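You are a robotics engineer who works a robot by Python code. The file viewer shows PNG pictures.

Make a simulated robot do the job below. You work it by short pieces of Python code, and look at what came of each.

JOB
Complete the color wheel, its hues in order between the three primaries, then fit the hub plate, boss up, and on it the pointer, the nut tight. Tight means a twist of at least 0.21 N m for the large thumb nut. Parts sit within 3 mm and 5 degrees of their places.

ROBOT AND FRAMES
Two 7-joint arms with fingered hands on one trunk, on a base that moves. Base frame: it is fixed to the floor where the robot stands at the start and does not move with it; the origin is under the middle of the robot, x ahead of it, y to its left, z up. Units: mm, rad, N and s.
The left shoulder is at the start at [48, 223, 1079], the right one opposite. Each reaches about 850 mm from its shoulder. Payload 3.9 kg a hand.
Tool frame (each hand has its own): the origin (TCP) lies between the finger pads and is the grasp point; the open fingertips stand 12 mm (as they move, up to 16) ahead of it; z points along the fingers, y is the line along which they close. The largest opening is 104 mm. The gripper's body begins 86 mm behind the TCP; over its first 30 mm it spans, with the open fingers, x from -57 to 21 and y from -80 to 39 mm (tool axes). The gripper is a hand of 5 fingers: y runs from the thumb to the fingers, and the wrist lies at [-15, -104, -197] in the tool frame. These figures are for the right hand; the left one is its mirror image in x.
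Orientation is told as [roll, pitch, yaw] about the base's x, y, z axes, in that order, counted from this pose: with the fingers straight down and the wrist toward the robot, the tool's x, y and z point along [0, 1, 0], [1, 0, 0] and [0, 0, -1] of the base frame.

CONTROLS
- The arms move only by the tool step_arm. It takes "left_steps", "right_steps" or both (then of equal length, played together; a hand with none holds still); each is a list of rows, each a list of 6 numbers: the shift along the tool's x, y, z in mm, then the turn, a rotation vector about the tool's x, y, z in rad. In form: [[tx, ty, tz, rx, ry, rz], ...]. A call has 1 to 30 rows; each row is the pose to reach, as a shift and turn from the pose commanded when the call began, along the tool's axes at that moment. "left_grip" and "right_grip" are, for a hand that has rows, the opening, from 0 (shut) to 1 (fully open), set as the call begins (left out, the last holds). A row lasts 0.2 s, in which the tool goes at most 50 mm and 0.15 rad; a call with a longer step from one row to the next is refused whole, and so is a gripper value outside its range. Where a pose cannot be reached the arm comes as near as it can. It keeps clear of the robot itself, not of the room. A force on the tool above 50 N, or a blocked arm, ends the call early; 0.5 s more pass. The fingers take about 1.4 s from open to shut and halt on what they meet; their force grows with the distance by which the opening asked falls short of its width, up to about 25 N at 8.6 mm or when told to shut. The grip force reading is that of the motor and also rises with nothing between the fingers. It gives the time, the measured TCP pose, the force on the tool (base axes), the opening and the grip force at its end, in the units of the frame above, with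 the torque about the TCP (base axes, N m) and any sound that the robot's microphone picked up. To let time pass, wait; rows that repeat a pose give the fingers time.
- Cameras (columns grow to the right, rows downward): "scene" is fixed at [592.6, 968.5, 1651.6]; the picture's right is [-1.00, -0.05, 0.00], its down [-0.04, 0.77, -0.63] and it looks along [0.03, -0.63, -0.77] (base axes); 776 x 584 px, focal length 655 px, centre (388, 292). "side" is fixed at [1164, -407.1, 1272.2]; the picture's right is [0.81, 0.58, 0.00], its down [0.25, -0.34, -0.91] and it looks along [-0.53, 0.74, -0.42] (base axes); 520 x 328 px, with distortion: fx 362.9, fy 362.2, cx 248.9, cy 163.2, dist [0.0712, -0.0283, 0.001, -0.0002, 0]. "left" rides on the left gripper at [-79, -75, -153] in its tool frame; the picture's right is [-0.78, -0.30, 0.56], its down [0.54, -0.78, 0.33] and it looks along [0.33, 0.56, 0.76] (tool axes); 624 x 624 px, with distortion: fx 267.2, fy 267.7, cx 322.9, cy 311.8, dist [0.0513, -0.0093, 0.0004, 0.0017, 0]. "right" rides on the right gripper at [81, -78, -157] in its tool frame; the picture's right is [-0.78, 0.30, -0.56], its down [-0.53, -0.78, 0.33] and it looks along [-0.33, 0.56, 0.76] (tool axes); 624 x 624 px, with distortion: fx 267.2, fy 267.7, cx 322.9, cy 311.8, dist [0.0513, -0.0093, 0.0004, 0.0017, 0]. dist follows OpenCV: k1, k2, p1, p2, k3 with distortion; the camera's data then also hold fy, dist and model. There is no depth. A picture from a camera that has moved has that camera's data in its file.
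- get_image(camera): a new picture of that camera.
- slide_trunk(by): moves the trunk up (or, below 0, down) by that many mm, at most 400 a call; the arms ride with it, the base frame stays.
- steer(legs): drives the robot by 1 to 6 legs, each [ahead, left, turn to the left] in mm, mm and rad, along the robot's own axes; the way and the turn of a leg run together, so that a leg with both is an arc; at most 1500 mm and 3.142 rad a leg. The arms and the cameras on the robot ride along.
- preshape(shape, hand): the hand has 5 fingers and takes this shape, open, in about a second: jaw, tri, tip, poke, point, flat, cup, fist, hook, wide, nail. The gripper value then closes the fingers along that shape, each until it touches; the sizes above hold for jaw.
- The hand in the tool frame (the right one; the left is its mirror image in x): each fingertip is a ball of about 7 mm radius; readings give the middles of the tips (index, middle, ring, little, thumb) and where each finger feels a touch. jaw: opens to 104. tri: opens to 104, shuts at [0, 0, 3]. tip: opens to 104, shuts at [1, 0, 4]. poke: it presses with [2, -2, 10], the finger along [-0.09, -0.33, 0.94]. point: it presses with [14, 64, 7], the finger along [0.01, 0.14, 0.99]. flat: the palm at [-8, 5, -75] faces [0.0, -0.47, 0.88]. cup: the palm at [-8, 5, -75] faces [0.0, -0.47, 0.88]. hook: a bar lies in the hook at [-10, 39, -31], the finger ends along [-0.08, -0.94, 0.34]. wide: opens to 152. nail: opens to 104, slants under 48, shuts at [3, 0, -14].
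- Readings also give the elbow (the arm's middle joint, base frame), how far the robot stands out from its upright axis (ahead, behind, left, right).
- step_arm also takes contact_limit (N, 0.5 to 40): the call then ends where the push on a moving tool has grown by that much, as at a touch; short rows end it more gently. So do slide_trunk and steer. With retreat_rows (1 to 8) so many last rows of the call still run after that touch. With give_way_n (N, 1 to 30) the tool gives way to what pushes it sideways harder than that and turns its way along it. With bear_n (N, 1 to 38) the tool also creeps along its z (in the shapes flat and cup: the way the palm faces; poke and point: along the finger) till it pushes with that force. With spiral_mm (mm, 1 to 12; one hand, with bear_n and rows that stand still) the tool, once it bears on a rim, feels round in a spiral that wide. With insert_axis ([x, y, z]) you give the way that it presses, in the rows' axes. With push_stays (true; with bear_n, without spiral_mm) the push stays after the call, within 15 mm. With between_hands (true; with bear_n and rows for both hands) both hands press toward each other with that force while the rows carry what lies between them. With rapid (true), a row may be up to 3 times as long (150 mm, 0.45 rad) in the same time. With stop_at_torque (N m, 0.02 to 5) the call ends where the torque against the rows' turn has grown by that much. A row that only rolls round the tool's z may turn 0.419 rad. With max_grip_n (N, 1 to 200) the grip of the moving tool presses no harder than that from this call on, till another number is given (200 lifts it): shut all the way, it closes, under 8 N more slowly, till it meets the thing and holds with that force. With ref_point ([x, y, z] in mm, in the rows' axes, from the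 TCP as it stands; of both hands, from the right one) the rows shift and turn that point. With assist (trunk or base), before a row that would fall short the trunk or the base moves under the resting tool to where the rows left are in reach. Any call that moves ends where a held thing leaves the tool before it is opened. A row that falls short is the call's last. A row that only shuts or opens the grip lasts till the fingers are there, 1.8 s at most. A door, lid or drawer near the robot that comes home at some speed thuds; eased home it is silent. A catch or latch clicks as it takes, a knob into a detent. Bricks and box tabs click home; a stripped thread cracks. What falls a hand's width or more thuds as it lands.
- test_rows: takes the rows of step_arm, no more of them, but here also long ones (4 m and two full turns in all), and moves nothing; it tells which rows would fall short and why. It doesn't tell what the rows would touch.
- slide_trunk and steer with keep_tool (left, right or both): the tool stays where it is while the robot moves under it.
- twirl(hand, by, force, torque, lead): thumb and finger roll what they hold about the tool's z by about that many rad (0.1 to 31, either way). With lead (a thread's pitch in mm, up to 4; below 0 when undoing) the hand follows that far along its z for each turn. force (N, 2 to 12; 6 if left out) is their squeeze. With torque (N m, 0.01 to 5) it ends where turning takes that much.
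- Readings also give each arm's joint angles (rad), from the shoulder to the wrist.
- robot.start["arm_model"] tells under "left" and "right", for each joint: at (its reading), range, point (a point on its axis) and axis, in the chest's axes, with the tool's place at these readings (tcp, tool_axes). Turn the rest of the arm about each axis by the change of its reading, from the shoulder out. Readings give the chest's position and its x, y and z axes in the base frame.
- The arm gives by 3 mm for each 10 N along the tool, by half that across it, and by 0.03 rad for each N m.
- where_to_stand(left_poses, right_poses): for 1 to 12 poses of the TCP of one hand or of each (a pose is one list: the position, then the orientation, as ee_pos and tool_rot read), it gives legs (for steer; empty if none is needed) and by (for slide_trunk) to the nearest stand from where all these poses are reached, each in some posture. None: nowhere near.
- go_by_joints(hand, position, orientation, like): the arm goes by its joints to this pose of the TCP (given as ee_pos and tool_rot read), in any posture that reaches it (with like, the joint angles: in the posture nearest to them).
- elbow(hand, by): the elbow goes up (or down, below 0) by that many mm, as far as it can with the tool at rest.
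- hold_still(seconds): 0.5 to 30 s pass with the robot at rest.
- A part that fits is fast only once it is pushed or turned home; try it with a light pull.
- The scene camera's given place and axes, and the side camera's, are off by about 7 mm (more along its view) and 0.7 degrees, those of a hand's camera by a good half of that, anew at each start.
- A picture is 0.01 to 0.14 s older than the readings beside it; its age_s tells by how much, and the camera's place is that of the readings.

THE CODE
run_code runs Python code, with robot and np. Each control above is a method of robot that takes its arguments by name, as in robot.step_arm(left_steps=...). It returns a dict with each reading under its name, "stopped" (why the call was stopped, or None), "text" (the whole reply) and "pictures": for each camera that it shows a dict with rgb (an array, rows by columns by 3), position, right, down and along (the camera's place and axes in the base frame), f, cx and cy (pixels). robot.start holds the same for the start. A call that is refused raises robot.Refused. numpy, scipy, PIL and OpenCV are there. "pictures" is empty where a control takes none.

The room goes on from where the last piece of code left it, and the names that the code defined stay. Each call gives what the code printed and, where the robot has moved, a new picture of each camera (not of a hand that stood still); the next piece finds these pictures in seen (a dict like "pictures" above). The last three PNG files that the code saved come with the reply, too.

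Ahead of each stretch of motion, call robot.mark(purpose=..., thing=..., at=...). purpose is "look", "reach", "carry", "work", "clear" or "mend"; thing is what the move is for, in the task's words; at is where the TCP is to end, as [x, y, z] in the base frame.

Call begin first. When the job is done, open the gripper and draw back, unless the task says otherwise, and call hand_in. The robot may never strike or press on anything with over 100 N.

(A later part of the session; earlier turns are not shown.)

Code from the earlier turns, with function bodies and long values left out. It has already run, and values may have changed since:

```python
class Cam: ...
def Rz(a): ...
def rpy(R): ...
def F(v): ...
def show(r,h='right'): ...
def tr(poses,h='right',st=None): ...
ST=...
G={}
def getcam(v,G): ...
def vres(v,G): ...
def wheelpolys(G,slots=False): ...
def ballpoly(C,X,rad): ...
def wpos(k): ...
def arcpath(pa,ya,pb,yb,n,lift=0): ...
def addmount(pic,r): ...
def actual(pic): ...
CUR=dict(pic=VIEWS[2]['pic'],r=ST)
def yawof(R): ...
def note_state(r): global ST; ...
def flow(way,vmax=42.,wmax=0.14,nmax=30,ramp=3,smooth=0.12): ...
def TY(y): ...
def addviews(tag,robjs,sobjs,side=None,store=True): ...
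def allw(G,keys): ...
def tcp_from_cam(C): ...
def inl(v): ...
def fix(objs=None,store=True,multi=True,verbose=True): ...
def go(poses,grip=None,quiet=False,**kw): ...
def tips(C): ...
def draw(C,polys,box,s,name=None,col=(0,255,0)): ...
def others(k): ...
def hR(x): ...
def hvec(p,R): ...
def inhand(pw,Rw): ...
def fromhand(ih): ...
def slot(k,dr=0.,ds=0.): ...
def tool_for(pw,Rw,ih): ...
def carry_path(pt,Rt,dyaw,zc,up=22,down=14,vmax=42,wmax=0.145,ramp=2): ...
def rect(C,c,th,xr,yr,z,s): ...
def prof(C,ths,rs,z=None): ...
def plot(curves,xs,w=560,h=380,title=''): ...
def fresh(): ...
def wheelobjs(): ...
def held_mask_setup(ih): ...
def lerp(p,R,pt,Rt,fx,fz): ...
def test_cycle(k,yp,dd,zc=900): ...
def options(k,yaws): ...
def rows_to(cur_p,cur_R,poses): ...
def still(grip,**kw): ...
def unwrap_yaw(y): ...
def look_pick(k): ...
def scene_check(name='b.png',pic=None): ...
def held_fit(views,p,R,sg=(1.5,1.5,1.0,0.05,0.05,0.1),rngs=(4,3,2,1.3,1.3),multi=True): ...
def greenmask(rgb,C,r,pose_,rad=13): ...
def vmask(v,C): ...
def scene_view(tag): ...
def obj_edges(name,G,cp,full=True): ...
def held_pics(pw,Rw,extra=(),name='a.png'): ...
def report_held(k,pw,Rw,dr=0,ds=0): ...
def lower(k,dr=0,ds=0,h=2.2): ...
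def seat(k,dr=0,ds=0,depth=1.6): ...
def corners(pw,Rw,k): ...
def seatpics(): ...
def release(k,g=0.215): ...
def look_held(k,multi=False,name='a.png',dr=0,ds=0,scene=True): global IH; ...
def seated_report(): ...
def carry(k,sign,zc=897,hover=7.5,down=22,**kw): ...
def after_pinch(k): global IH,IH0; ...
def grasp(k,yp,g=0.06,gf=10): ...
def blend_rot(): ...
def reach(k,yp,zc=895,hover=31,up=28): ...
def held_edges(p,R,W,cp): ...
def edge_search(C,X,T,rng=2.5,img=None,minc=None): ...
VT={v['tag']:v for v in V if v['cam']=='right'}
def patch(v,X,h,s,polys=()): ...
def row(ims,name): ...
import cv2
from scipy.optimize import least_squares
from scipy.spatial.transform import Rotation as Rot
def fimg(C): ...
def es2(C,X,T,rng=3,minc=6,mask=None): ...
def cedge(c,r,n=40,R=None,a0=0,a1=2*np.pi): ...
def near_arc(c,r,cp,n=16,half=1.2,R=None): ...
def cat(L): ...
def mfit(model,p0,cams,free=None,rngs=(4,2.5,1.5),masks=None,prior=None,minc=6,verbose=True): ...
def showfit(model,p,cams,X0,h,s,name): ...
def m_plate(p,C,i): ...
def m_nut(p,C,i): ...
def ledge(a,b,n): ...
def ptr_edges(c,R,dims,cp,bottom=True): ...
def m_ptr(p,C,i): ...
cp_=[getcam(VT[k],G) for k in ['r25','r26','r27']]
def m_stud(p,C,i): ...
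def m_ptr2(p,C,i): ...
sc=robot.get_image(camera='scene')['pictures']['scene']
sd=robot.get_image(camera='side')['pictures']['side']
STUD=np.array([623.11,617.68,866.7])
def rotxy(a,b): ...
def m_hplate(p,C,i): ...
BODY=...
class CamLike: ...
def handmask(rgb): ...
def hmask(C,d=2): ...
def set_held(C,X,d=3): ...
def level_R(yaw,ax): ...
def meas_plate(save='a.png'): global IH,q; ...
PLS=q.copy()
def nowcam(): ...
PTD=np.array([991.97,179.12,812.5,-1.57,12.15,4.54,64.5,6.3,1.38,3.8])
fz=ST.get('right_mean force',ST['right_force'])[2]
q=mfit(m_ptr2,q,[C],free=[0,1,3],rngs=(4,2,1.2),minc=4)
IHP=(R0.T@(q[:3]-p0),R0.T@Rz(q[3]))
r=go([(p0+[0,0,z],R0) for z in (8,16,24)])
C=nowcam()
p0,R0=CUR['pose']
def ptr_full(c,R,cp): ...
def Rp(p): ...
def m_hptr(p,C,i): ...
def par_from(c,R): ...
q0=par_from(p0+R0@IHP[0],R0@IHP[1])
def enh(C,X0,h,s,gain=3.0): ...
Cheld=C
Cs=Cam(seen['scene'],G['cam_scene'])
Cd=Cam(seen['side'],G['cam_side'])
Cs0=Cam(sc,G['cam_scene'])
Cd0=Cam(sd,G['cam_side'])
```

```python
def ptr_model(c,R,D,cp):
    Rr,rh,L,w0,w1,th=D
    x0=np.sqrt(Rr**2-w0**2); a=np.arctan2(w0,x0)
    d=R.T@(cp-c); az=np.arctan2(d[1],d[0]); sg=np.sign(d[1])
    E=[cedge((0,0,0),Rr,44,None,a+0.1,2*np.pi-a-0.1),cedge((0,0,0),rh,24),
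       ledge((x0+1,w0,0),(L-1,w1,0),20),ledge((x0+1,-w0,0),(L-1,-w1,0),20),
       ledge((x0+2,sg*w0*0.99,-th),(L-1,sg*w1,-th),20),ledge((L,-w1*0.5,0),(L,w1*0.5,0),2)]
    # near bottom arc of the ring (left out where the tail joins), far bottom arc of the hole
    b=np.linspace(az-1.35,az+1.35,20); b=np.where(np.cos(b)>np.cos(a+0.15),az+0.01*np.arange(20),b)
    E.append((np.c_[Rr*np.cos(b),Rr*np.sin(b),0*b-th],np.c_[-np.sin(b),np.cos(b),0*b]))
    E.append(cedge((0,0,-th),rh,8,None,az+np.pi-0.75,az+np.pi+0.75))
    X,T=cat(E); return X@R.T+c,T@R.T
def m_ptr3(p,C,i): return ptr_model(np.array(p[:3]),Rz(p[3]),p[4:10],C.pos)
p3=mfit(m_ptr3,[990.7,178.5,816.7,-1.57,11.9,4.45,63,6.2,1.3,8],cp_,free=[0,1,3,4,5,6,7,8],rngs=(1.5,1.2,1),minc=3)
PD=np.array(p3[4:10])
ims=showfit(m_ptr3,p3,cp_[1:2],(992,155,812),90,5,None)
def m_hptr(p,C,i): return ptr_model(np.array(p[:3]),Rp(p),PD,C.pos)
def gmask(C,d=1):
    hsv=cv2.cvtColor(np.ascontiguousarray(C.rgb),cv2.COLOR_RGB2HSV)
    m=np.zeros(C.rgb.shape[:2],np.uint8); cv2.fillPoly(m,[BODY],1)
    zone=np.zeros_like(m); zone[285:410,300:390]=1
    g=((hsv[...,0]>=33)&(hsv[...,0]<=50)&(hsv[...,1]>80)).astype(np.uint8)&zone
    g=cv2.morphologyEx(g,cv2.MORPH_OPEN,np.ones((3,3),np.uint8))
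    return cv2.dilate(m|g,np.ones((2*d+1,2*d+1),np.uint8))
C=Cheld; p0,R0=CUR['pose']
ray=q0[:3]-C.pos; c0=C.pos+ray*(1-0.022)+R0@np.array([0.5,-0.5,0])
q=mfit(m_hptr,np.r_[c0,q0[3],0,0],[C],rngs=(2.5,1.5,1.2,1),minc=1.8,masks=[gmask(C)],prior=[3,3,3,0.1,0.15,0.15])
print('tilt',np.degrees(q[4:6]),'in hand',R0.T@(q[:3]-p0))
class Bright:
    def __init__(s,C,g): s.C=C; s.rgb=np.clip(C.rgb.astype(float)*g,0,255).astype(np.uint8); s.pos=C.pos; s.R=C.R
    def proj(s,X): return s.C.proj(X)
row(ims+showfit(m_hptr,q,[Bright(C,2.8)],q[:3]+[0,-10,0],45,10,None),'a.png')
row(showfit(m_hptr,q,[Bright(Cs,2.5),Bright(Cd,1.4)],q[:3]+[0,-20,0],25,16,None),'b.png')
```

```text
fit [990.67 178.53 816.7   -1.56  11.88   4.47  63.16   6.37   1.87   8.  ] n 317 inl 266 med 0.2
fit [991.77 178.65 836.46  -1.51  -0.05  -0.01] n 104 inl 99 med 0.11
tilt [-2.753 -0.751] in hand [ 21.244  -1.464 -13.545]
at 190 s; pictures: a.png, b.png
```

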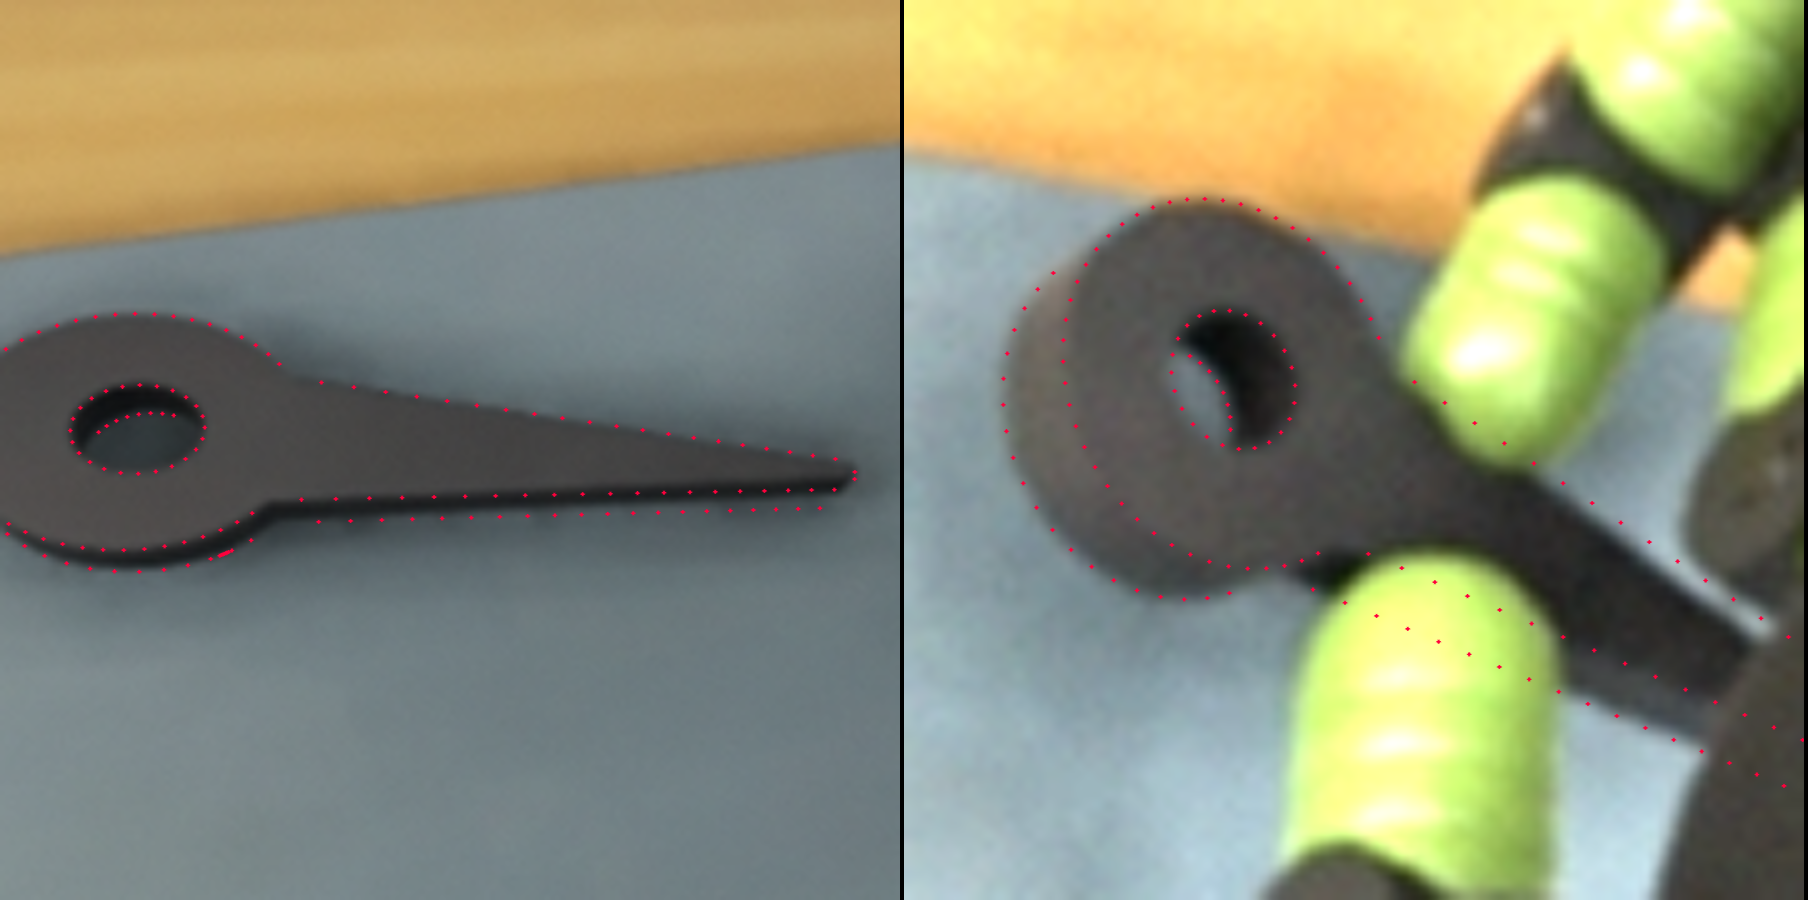

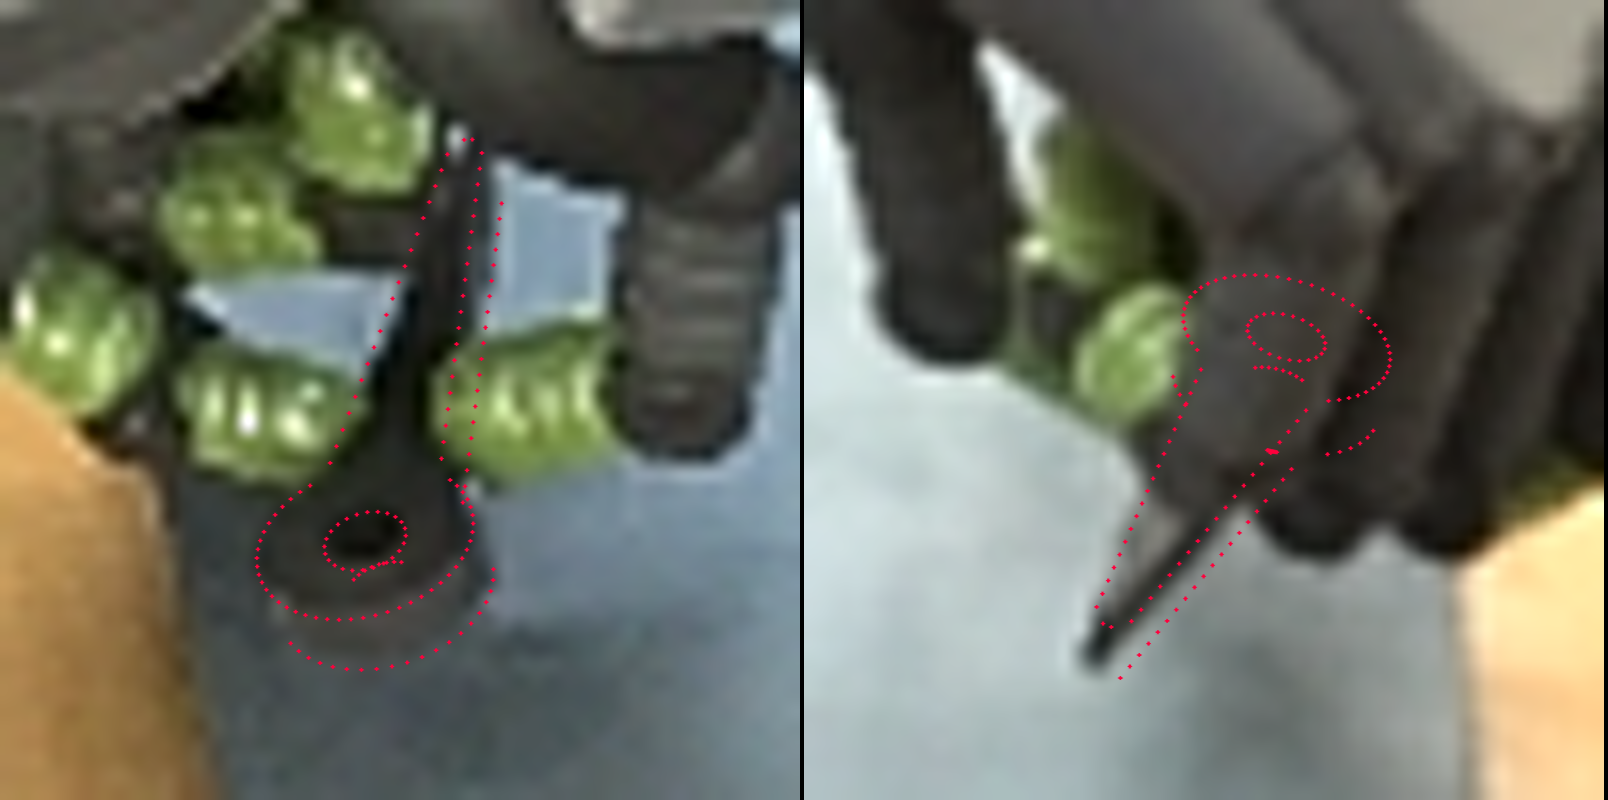

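```python
p0,R0=CUR['pose']
IHP=(R0.T@(q[:3]-p0),R0.T@Rp(q))
set_held(C,m_hptr(q,C,0)[0],2)
yw=np.radians(20); Rt=level_R(yw,IHP[1][:,2]*0.6+np.array([0,0,-1.])*0.4)
pt=np.array([STUD[0],STUD[1],STUD[2]+8+10])-Rt@IHP[0]
P=carry_path(pt,Rt,yw-yawof(R0),892,up=6,down=10,vmax=36,ramp=3)
for p,R in P: print(np.round(p,0),round(np.degrees(yawof(R))),round(np.linalg.norm(p[:2]-STUD[:2])))
t=tr(P); print(t)
def m_seatplate(p,C,i):
    c=np.array(p[:3]); top=c+[0,0,10.87]
    return cat([cedge(c,46.03,90),near_arc(top,12.89,C.pos,12,1.3),near_arc(c,12.89,C.pos,12,1.1)])
if 'every row is in reach' in str(t):
    robot.mark(purpose='carry',thing='pointer',at=F(pt))
    r=go(P)
    print(ST['right_fingertips'],ST.get('right_touch'))
    fix(wheelobjs())
    C=getcam(CUR['view'],G); p0,R0=CUR['pose']
    q=mfit(m_hptr,par_from(p0+R0@IHP[0],R0@IHP[1]),[C],rngs=(2.5,1.5,1.2,1),minc=2.5,masks=[gmask(C)],prior=[3,3,3,0.1,0.15,0.15])
    print('tilt',np.degrees(q[4:6]),'in hand',R0.T@(q[:3]-p0),'bottom - stud',q[:3]-8*Rp(q)[:,2]-STUD)
    def m_both(p,C,i):
        return cat([m_hptr(p,C,i),m_stud([STUD[0],STUD[1],866.7,3.85,847.3,855.4],C,0),m_seatplate(PLS,C,0)])
    Cs=Cam(robot.get_image(camera='scene')['pictures']['scene'],G['cam_scene'])
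    row(showfit(m_both,q,[Bright(C,1.3)],q[:3]-[0,0,10],60,8,None)+showfit(m_both,q,[Bright(Cs,1.3)],q[:3]-[0,0,10],40,12,None),'a.png')
```

```text
[990. 162. 831.] 1 585
[979. 175. 841.] 1 568
[963. 195. 854.] 2 542
[944. 218. 870.] 3 512
[923. 243. 881.] 4 480
[902. 269. 885.] 5 447
[881. 295. 890.] 7 413
[859. 321. 892.] 8 379
[838. 347. 892.] 9 345
[816. 374. 892.] 10 311
[795. 400. 892.] 11 277
[773. 426. 892.] 12 243
[752. 452. 892.] 14 209
[730. 479. 890.] 15 176
[709. 505. 888.] 16 142
[687. 531. 887.] 17 108
[666. 557. 884.] 18 74
[647. 580. 883.] 19 45
[635. 594. 879.] 20 26
[632. 598. 871.] 20 21
every row is in reach
stopped: None | t 195.5 pos [631.1, 596.2, 873.1] rot [0.01, -0.026, 0.348] F [0.2, 0.7, -1.2] M [-0.02, -0.01, 0.0] gap 7.0 ff 2.5
   q [1.792, 0.665, -1.782, 1.679, 0.955, -1.388, 1.607] elbow [589.9, 248.2, 1113.1] chest [82.0, 296.7, 1093.8]
   >> right_touch: [[4.6, 4.2, -13.3], -, -, -, [3.7, -6.8, -15.0]]
   >> right joints allow a turn about the tool's z of: [1.92, -2.793]
[[4.6, 9.2, -14.0], [-9.2, -3.7, -53.9], [-24.7, -5.8, -61.9], [-35.8, -7.3, -67.2], [1.1, -12.4, -14.8]] [[4.6, 4.2, -13.3], None, None, None, [3.7, -6.8, -15.0]]
fix r70 [-1.269  1.271  0.183  0.    -0.001  0.004] tcp [631.16 596.57 871.48] [ 0.012 -0.027  0.347] {'s_redor': (18, 24), 's_magenta': (38, 42), 's_lime': (17, 47), 's_green': (29, 44), 's_teal': (30, 43), 's_violet': (40, 44), 's_indigo': (15, 46), 'prim0': (11, 11), 'prim1': (11, 22), 'prim2': (21, 23), 'rimo': (44, 55), 'rimi': (19, 31)}
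fit [622.33 615.72 884.05  -1.17   0.01  -0.02] n 98 inl 94 med 0.13
tilt [ 0.843 -1.184] in hand [ 21.16   -1.454 -12.357] bottom - stud [-0.604 -2.068  9.352]
at 196 s; pictures: scene, right, side, a.png
```

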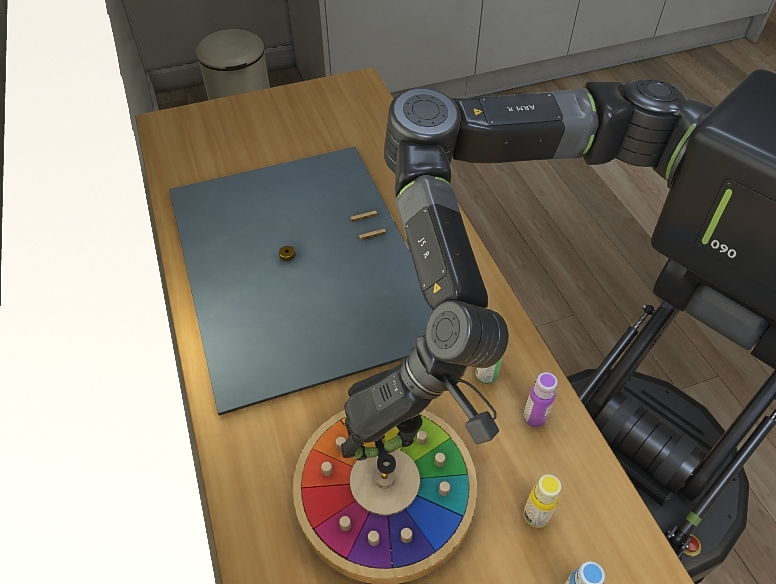

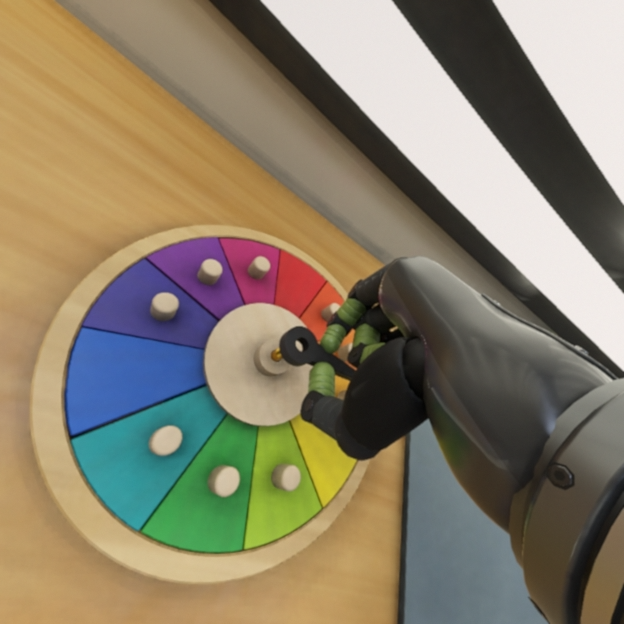

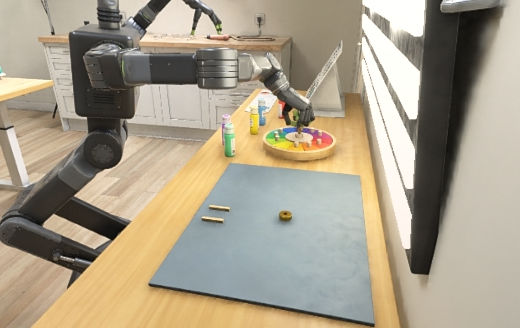

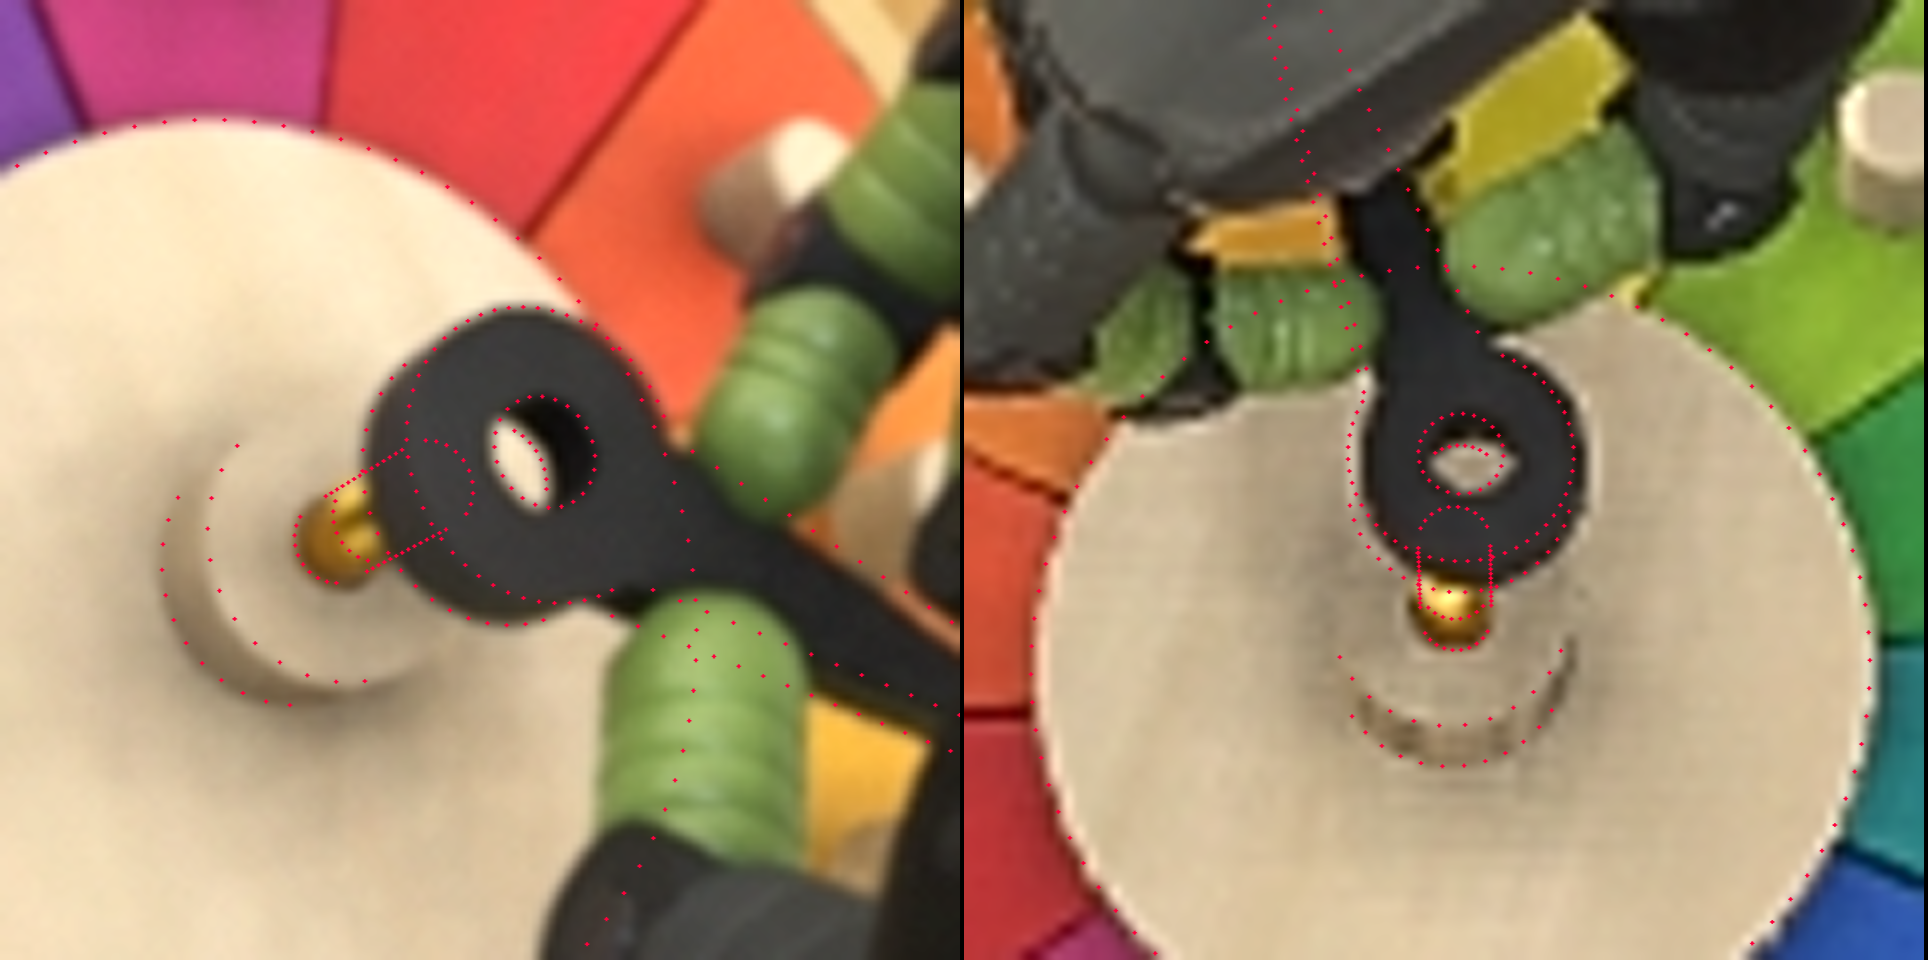

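```python
class Shift:
    def __init__(s,C,d): s.C=C; s.rgb=C.rgb; s.pos=C.pos; s.R=C.R; s.d=np.array(d,float)
    def proj(s,X): return s.C.proj(X)+s.d
def imshift(C,model,p,mask=None,rngs=(2,1.2),minc=8):
    d=np.zeros(2)
    for rng in rngs:
        S=Shift(C,d); X,T=model(p,S,0); m,n,ok,b=es2(S,X,T,rng,minc,mask); u=C.proj(X)
        s=least_squares(lambda e:(((u+e-m)*n).sum(1))[ok],d,loss='cauchy',f_scale=0.3); d=s.x
    return d,int((abs(s.fun)<0.5).sum())
def darkmask(C,thr=80,d=2):
    hsv=cv2.cvtColor(np.ascontiguousarray(C.rgb),cv2.COLOR_RGB2HSV)
    m=cv2.morphologyEx((hsv[...,2]<thr).astype(np.uint8)&(hsv[...,1]<90).astype(np.uint8),cv2.MORPH_OPEN,np.ones((3,3),np.uint8))
    return cv2.dilate(m,np.ones((2*d+1,2*d+1),np.uint8))
def m_disc(p,C,i): return cedge(p[:3],46.03,120)
def ring_only(p,C,i):
    X,T=ptr_model(np.array(p[:3]),Rp(p),PD*np.r_[p[6],p[6],1,1,1,1],C.pos)
    return X,T
def scene_ptr_mask(Cs,q):
    # keep only what lies near the ring and is not finger
    m=np.ones(Cs.rgb.shape[:2],np.uint8); u=Cs.proj(np.array([q[:3]-[0,0,3]]))[0]
    cv2.circle(m,(int(u[0]),int(u[1])+1),13,0,-1)
    hsv=cv2.cvtColor(np.ascontiguousarray(Cs.rgb),cv2.COLOR_RGB2HSV)
    g=((hsv[...,0]>=33)&(hsv[...,0]<=60)&(hsv[...,1]>70)).astype(np.uint8)
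    return m|cv2.dilate(cv2.morphologyEx(g,cv2.MORPH_OPEN,np.ones((2,2),np.uint8)),np.ones((3,3),np.uint8))
def ring_sil(p,C,i):
    c=np.array(p[:3]);R=Rp(p); Rr,rh=PD[0]*p[6],PD[1]*p[6]
    d=R.T@(C.pos-c); az=np.arctan2(d[1],d[0]); cb=c-8*R[:,2]
    return cat([cedge(c,Rr,24,R,az+np.pi-1.5,az+np.pi+1.5),cedge(cb,Rr,24,R,az-1.5,az+1.5),cedge(c,rh,10,R,az-0.9,az+0.9),cedge(cb,rh,10,R,az+np.pi-0.9,az+np.pi+0.9)])
def m_two(p,C,i): return ring_only(p,C,i) if i==0 else ring_sil(p,C,i)
def meas_ptr2(q,C,Cs,save='a.png'):
    dh,nh=imshift(C,m_disc,PLS,mask=gmask(C,3)|darkmask(C)); ds,ns=imshift(Cs,m_disc,PLS,mask=darkmask(Cs,70,1))
    print('disc shift hand',np.round(dh,2),nh,'scene',np.round(ds,2),ns)
    S=Shift(Cs,ds-dh*0); 
    qq=mfit(m_two,np.r_[q[:6],1.0],[C,S],rngs=(2,1.5,1.2),minc=3,masks=[gmask(C),scene_ptr_mask(S,q)],prior=[3,3,3,0.1,0.1,0.1,0.02])
    print('tilt',np.round(np.degrees(qq[4:6]),2),'scale',qq[6],'bottom - stud',np.round(qq[:3]-8*Rp(qq)[:,2]-STUD,2))
    def mb(p,C,i): return cat([m_two(p,C,i),m_stud([STUD[0],STUD[1],866.7,3.85,847.3,855.4],C,0),m_disc(PLS,C,0)])
    a=showfit(mb,qq,[Bright(C,1.3),Bright(S,1.3)],qq[:3]-[0,0,8],32,15,None); row(a,save)
    return qq
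qq=meas_ptr2(q,C,Cs)
pl=mfit(m_disc,PLS,[C],free=[0,1],rngs=(2,1.2),masks=[gmask(C,3)|darkmask(C)])
```

```text
disc shift hand [-0.68  0.28] 85 scene [0.38 0.22] 96
fit [621.29 615.97 885.71  -1.17   0.01  -0.03   0.99] n 159 inl 155 med 0.16
tilt [ 0.84 -1.8 ] scale 0.9891625559049809 bottom - stud [-1.62 -1.9  11.02]
fit [623.39 617.35 836.41  -0.    -0.  ] n 86 inl 86 med 0.09
at 196 s; pictures: a.png
```

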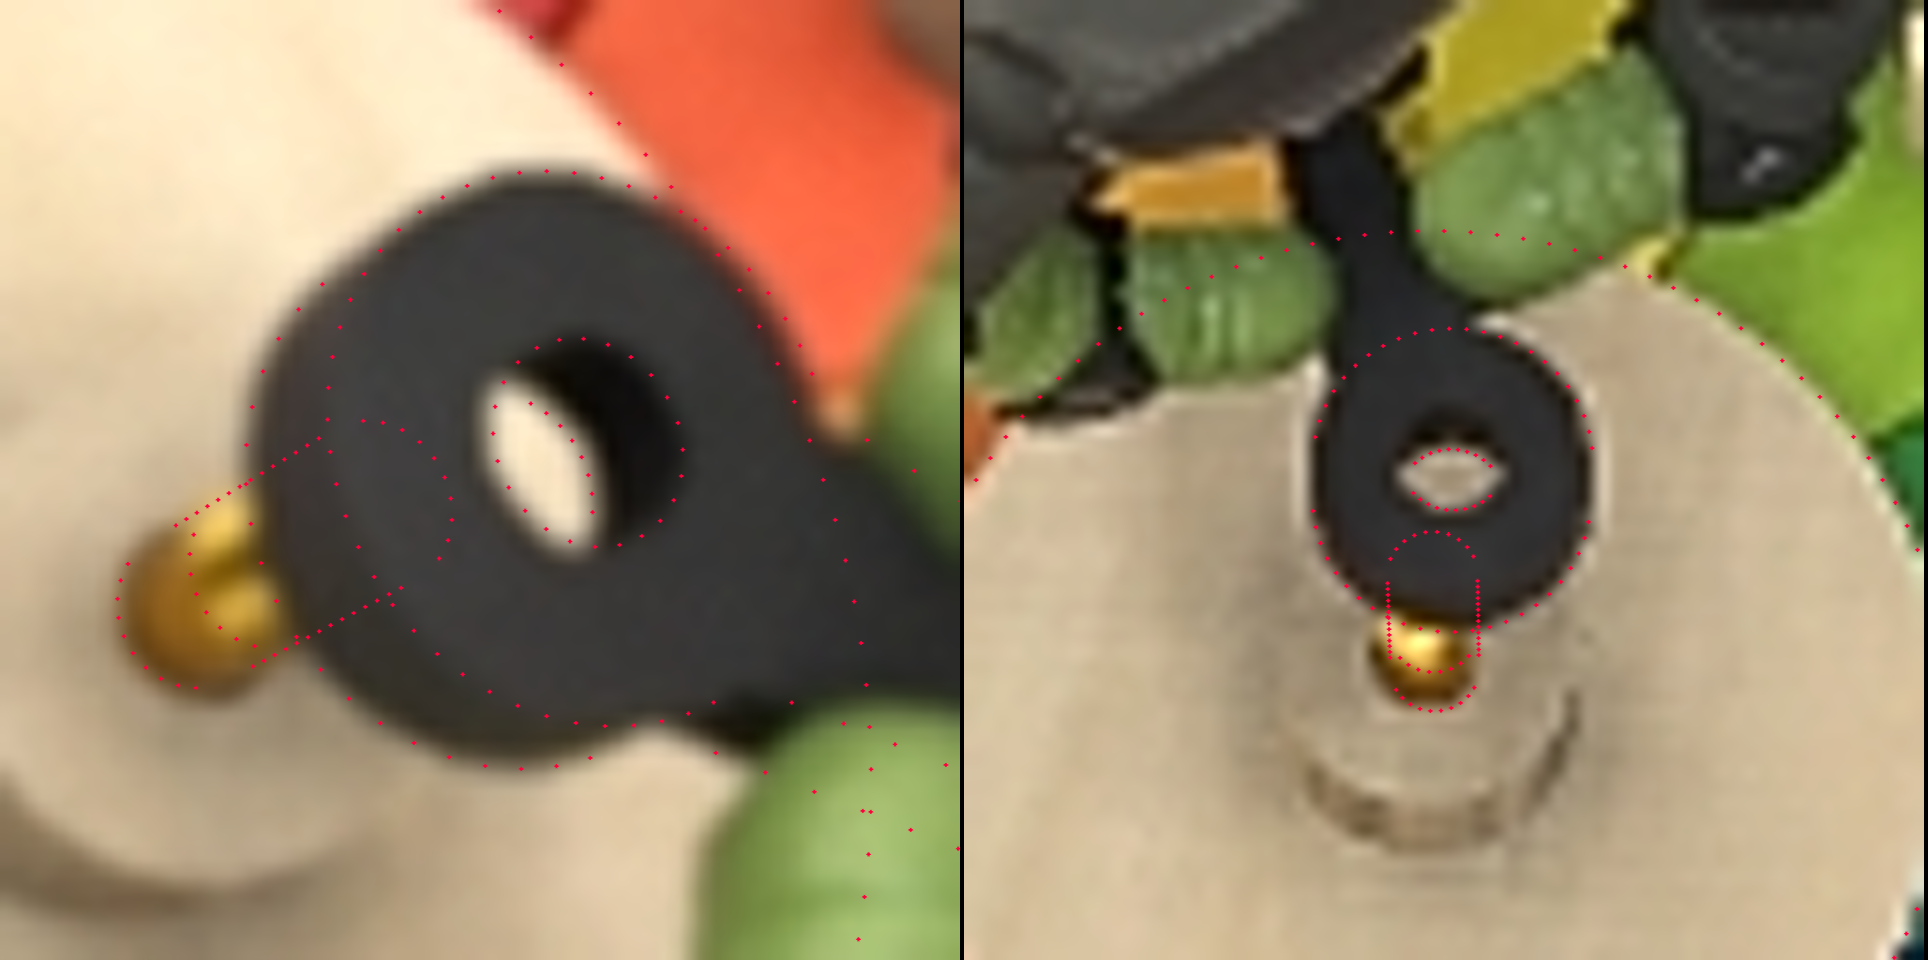

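```python
PLS[:2]=[623.3,617.4]
qq=meas_ptr2(q,C,Cs,'b.png')
p0,R0=CUR['pose']
IHP=(R0.T@(qq[:3]-p0),R0.T@Rp(qq)); print(IHP[0])
a=Rp(qq)[:,2]; Rt=Rot.from_rotvec(0.6*np.cross(a,[0,0,1.])).as_matrix()@R0
bot=IHP[0]-8*IHP[1][:,2]
pt=STUD+[0,0,2.3]-Rt@bot
robot.mark(purpose='carry',thing='pointer',at=F(pt))
r=go(lerp(p0,R0,pt,Rt,[0.7,1],[0.55,1]),contact_limit=2)
def remeas():
    global C,Cs,qq,IHP
    fix(wheelobjs(),verbose=False); C=getcam(CUR['view'],G); p0,R0=CUR['pose']
    Cs=Cam(robot.get_image(camera='scene')['pictures']['scene'],G['cam_scene'])
    qq=meas_ptr2(par_from(p0+R0@IHP[0],R0@IHP[1]),C,Cs)
    print('in hand',np.round(R0.T@(qq[:3]-p0),2),'by old in-hand: bottom - stud',np.round(p0+R0@(IHP[0]-8*IHP[1][:,2])-STUD,2))
remeas()
```

```text
disc shift hand [ 0.15 -0.03] 86 scene [-0.04  0.06] 96
fit [620.96 616.11 886.17  -1.17   0.01  -0.02   0.99] n 158 inl 154 med 0.13
tilt [ 0.62 -1.22] scale 0.9862586667944384 bottom - stud [-2.   -1.69 11.47]
[ 22.025  -2.554 -14.496]
stopped: None | t 196.3 pos [633.1, 598.1, 862.8] rot [0.017, -0.02, 0.349] F [-0.9, 0.4, 0.4] M [-0.01, 0.0, 0.02] gap 7.0 ff 3.3
   q [1.798, 0.66, -1.812, 1.667, 0.96, -1.353, 1.621] elbow [595.5, 247.0, 1112.7] chest [81.7, 297.2, 1092.8]
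   >> right_touch: [[3.8, 3.7, -14.4], -, -, -, [2.5, -6.9, -14.7]]
   >> right joints allow a turn about the tool's z of: [1.92, -2.793]
disc shift hand [ 0.5  -0.28] 87 scene [-0.01  0.53] 76
fit [622.8  618.19 877.68  -1.17   0.    -0.02   0.98] n 151 inl 141 med 0.19
tilt [ 0.01 -1.2 ] scale 0.9827143210190236 bottom - stud [-0.24  0.36  2.98]
in hand [ 22.29  -2.98 -15.36] by old in-hand: bottom - stud [0.25 0.33 2.12]
at 196 s; pictures: scene, right, side, b.png, a.png
```

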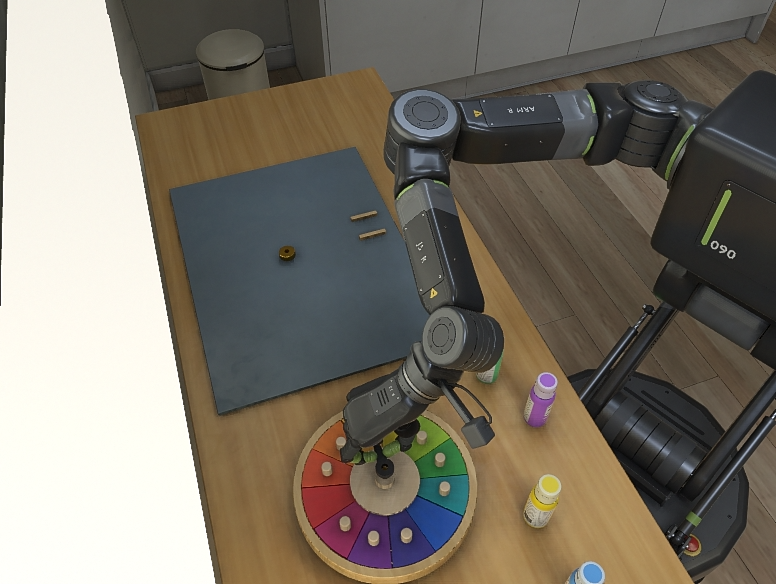

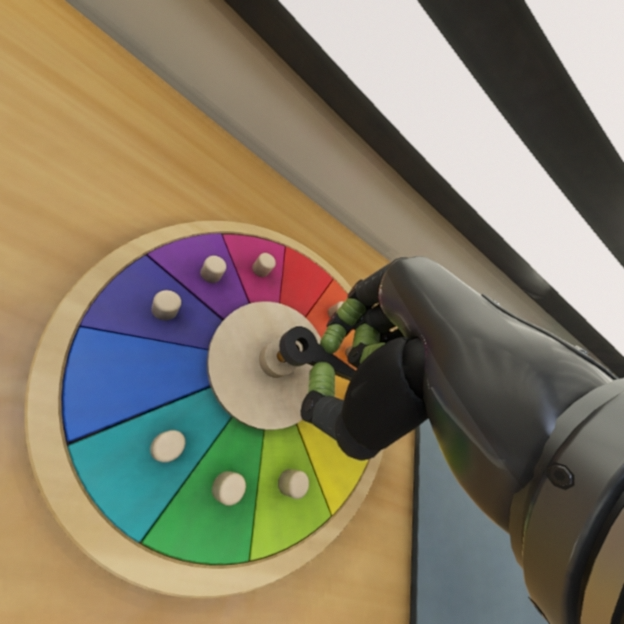

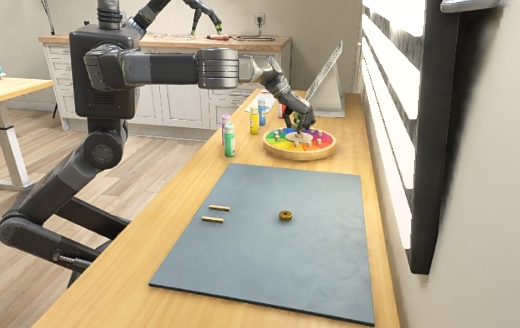

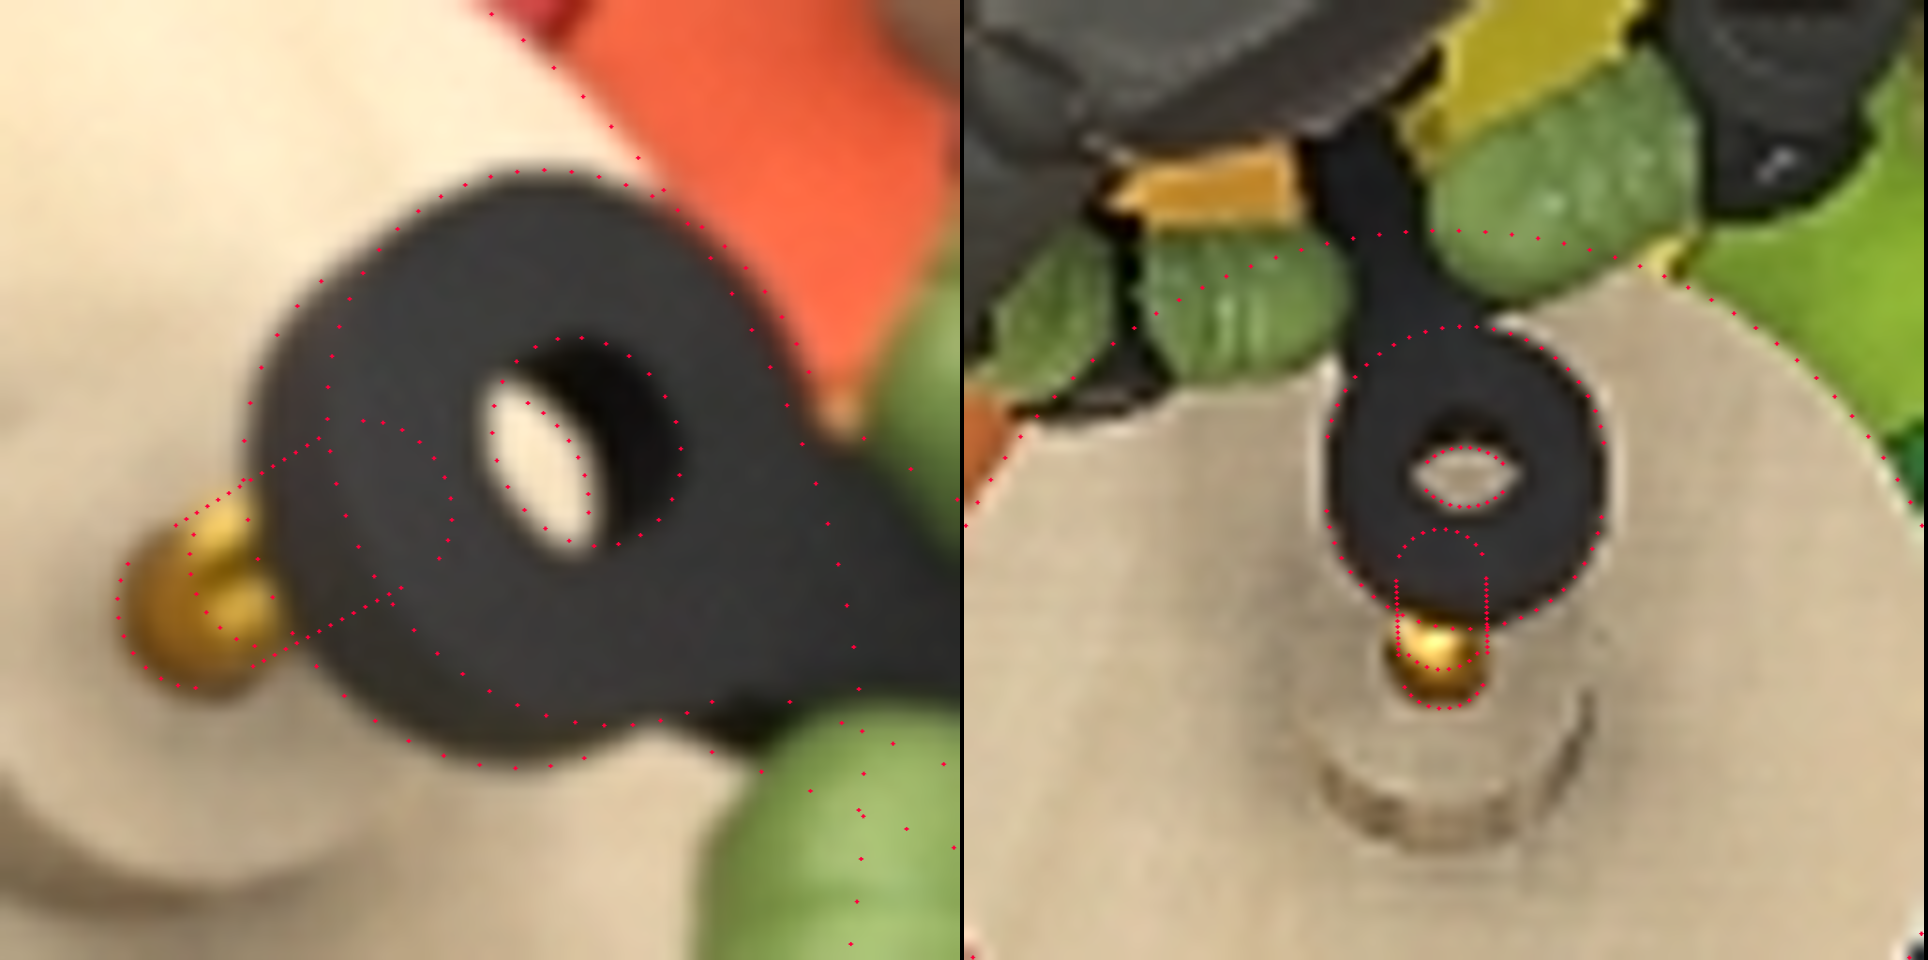

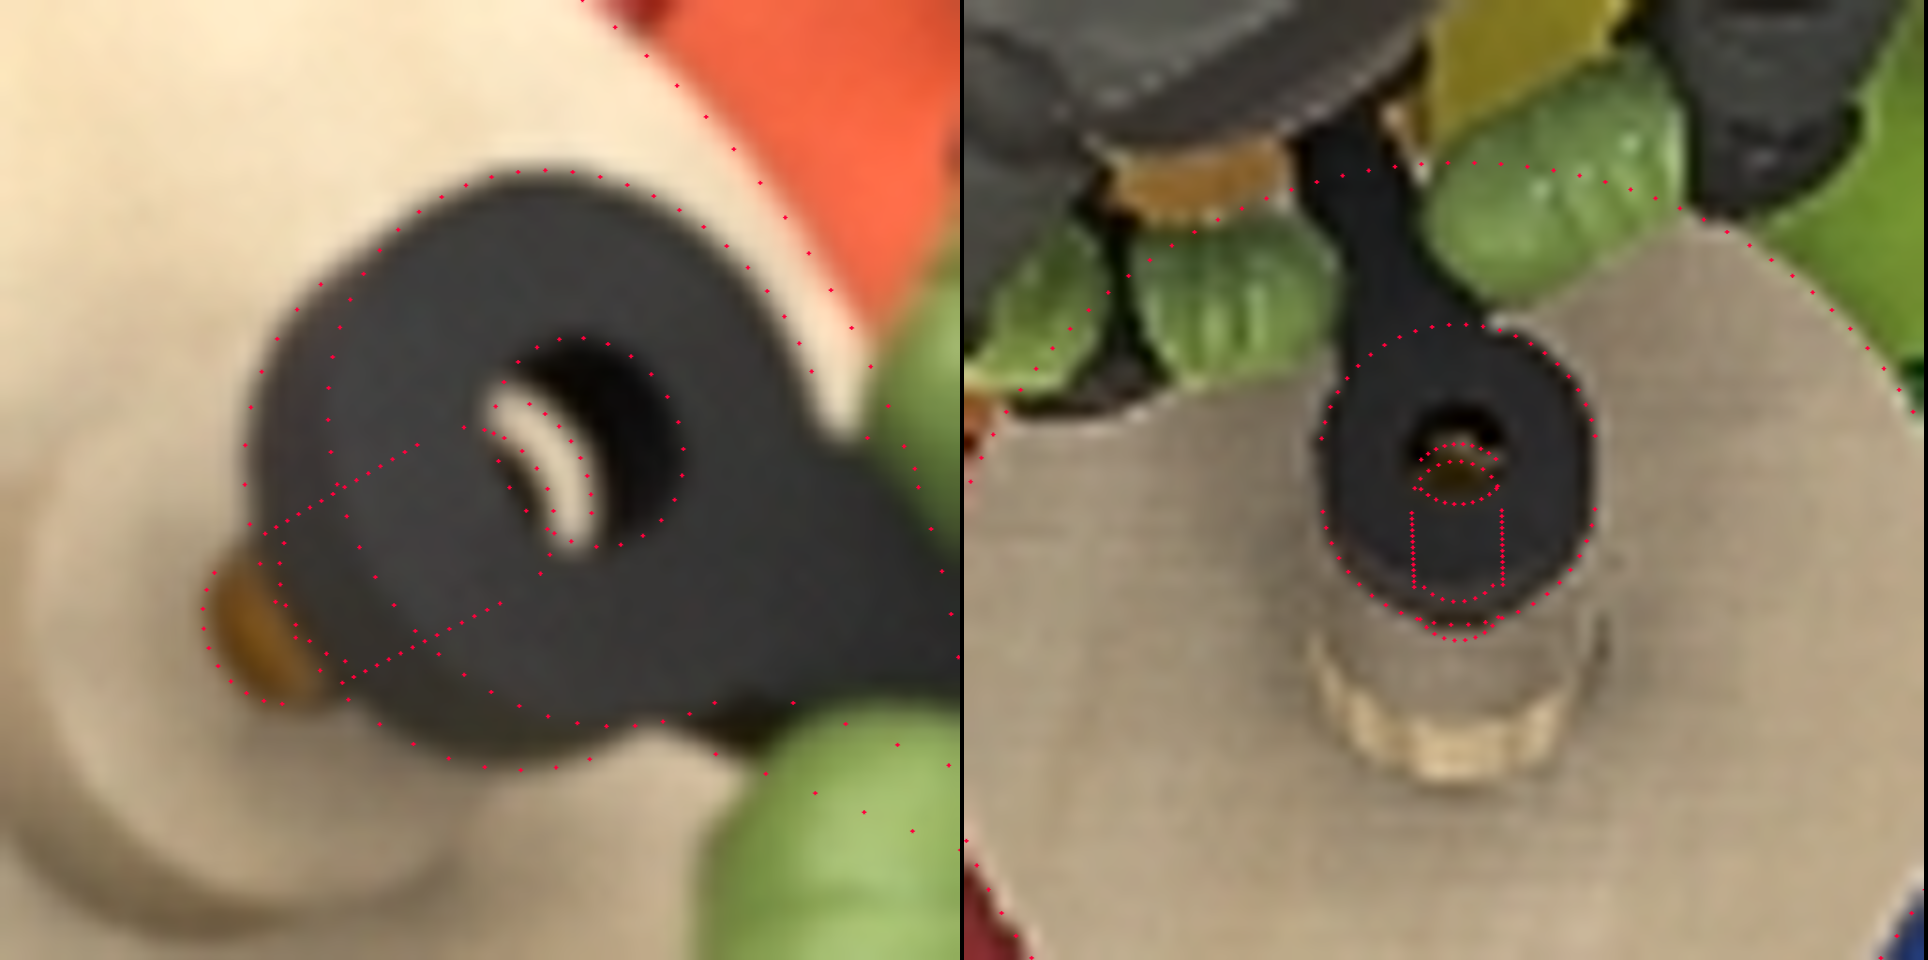

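```python
p0,R0=CUR['pose']
IHP=((IHP[0]+R0.T@(qq[:3]-p0))/2,R0.T@Rp(qq))
pa=p0-np.array([0,0.3,0])
robot.mark(purpose='carry',thing='pointer',at=F(pa-[0,0,22]))
r=go([(pa-[0,0,z],R0) for z in (1.2,3.5,6.5)],contact_limit=2)
fix(wheelobjs(),verbose=False); C=getcam(CUR['view'],G); p0,R0=CUR['pose']
qa=par_from(p0+R0@IHP[0],R0@IHP[1])
print('by old in-hand: bottom - stud',np.round(p0+R0@(IHP[0]-8*IHP[1][:,2])-STUD,2))
def mb(p,C,i): return cat([ring_only(np.r_[p[:6],0.985],C,i),m_stud([STUD[0],STUD[1],866.7,3.85,847.3,855.4],C,0)])
Cs=Cam(robot.get_image(camera='scene')['pictures']['scene'],G['cam_scene'])
row(showfit(mb,qa,[Bright(C,1.5),Bright(Cs,1.5)],qa[:3]-[0,0,5],36,13,None),'a.png')
```

```text
stopped: None | t 197.4 pos [633.0, 599.7, 855.3] rot [0.02, -0.019, 0.351] F [0.2, 0.6, 0.8] M [-0.01, -0.02, 0.0] gap 7.0 ff 2.8
   q [1.784, 0.661, -1.813, 1.665, 0.946, -1.346, 1.627] elbow [596.6, 248.5, 1108.1] chest [81.6, 297.2, 1092.9]
   >> right_touch: [[4.7, 4.4, -13.9], -, -, -, [3.4, -7.3, -15.3]]
   >> right joints allow a turn about the tool's z of: [1.92, -2.793]
by old in-hand: bottom - stud [-0.07  0.08 -3.81]
at 197 s; pictures: scene, right, side, a.png
```

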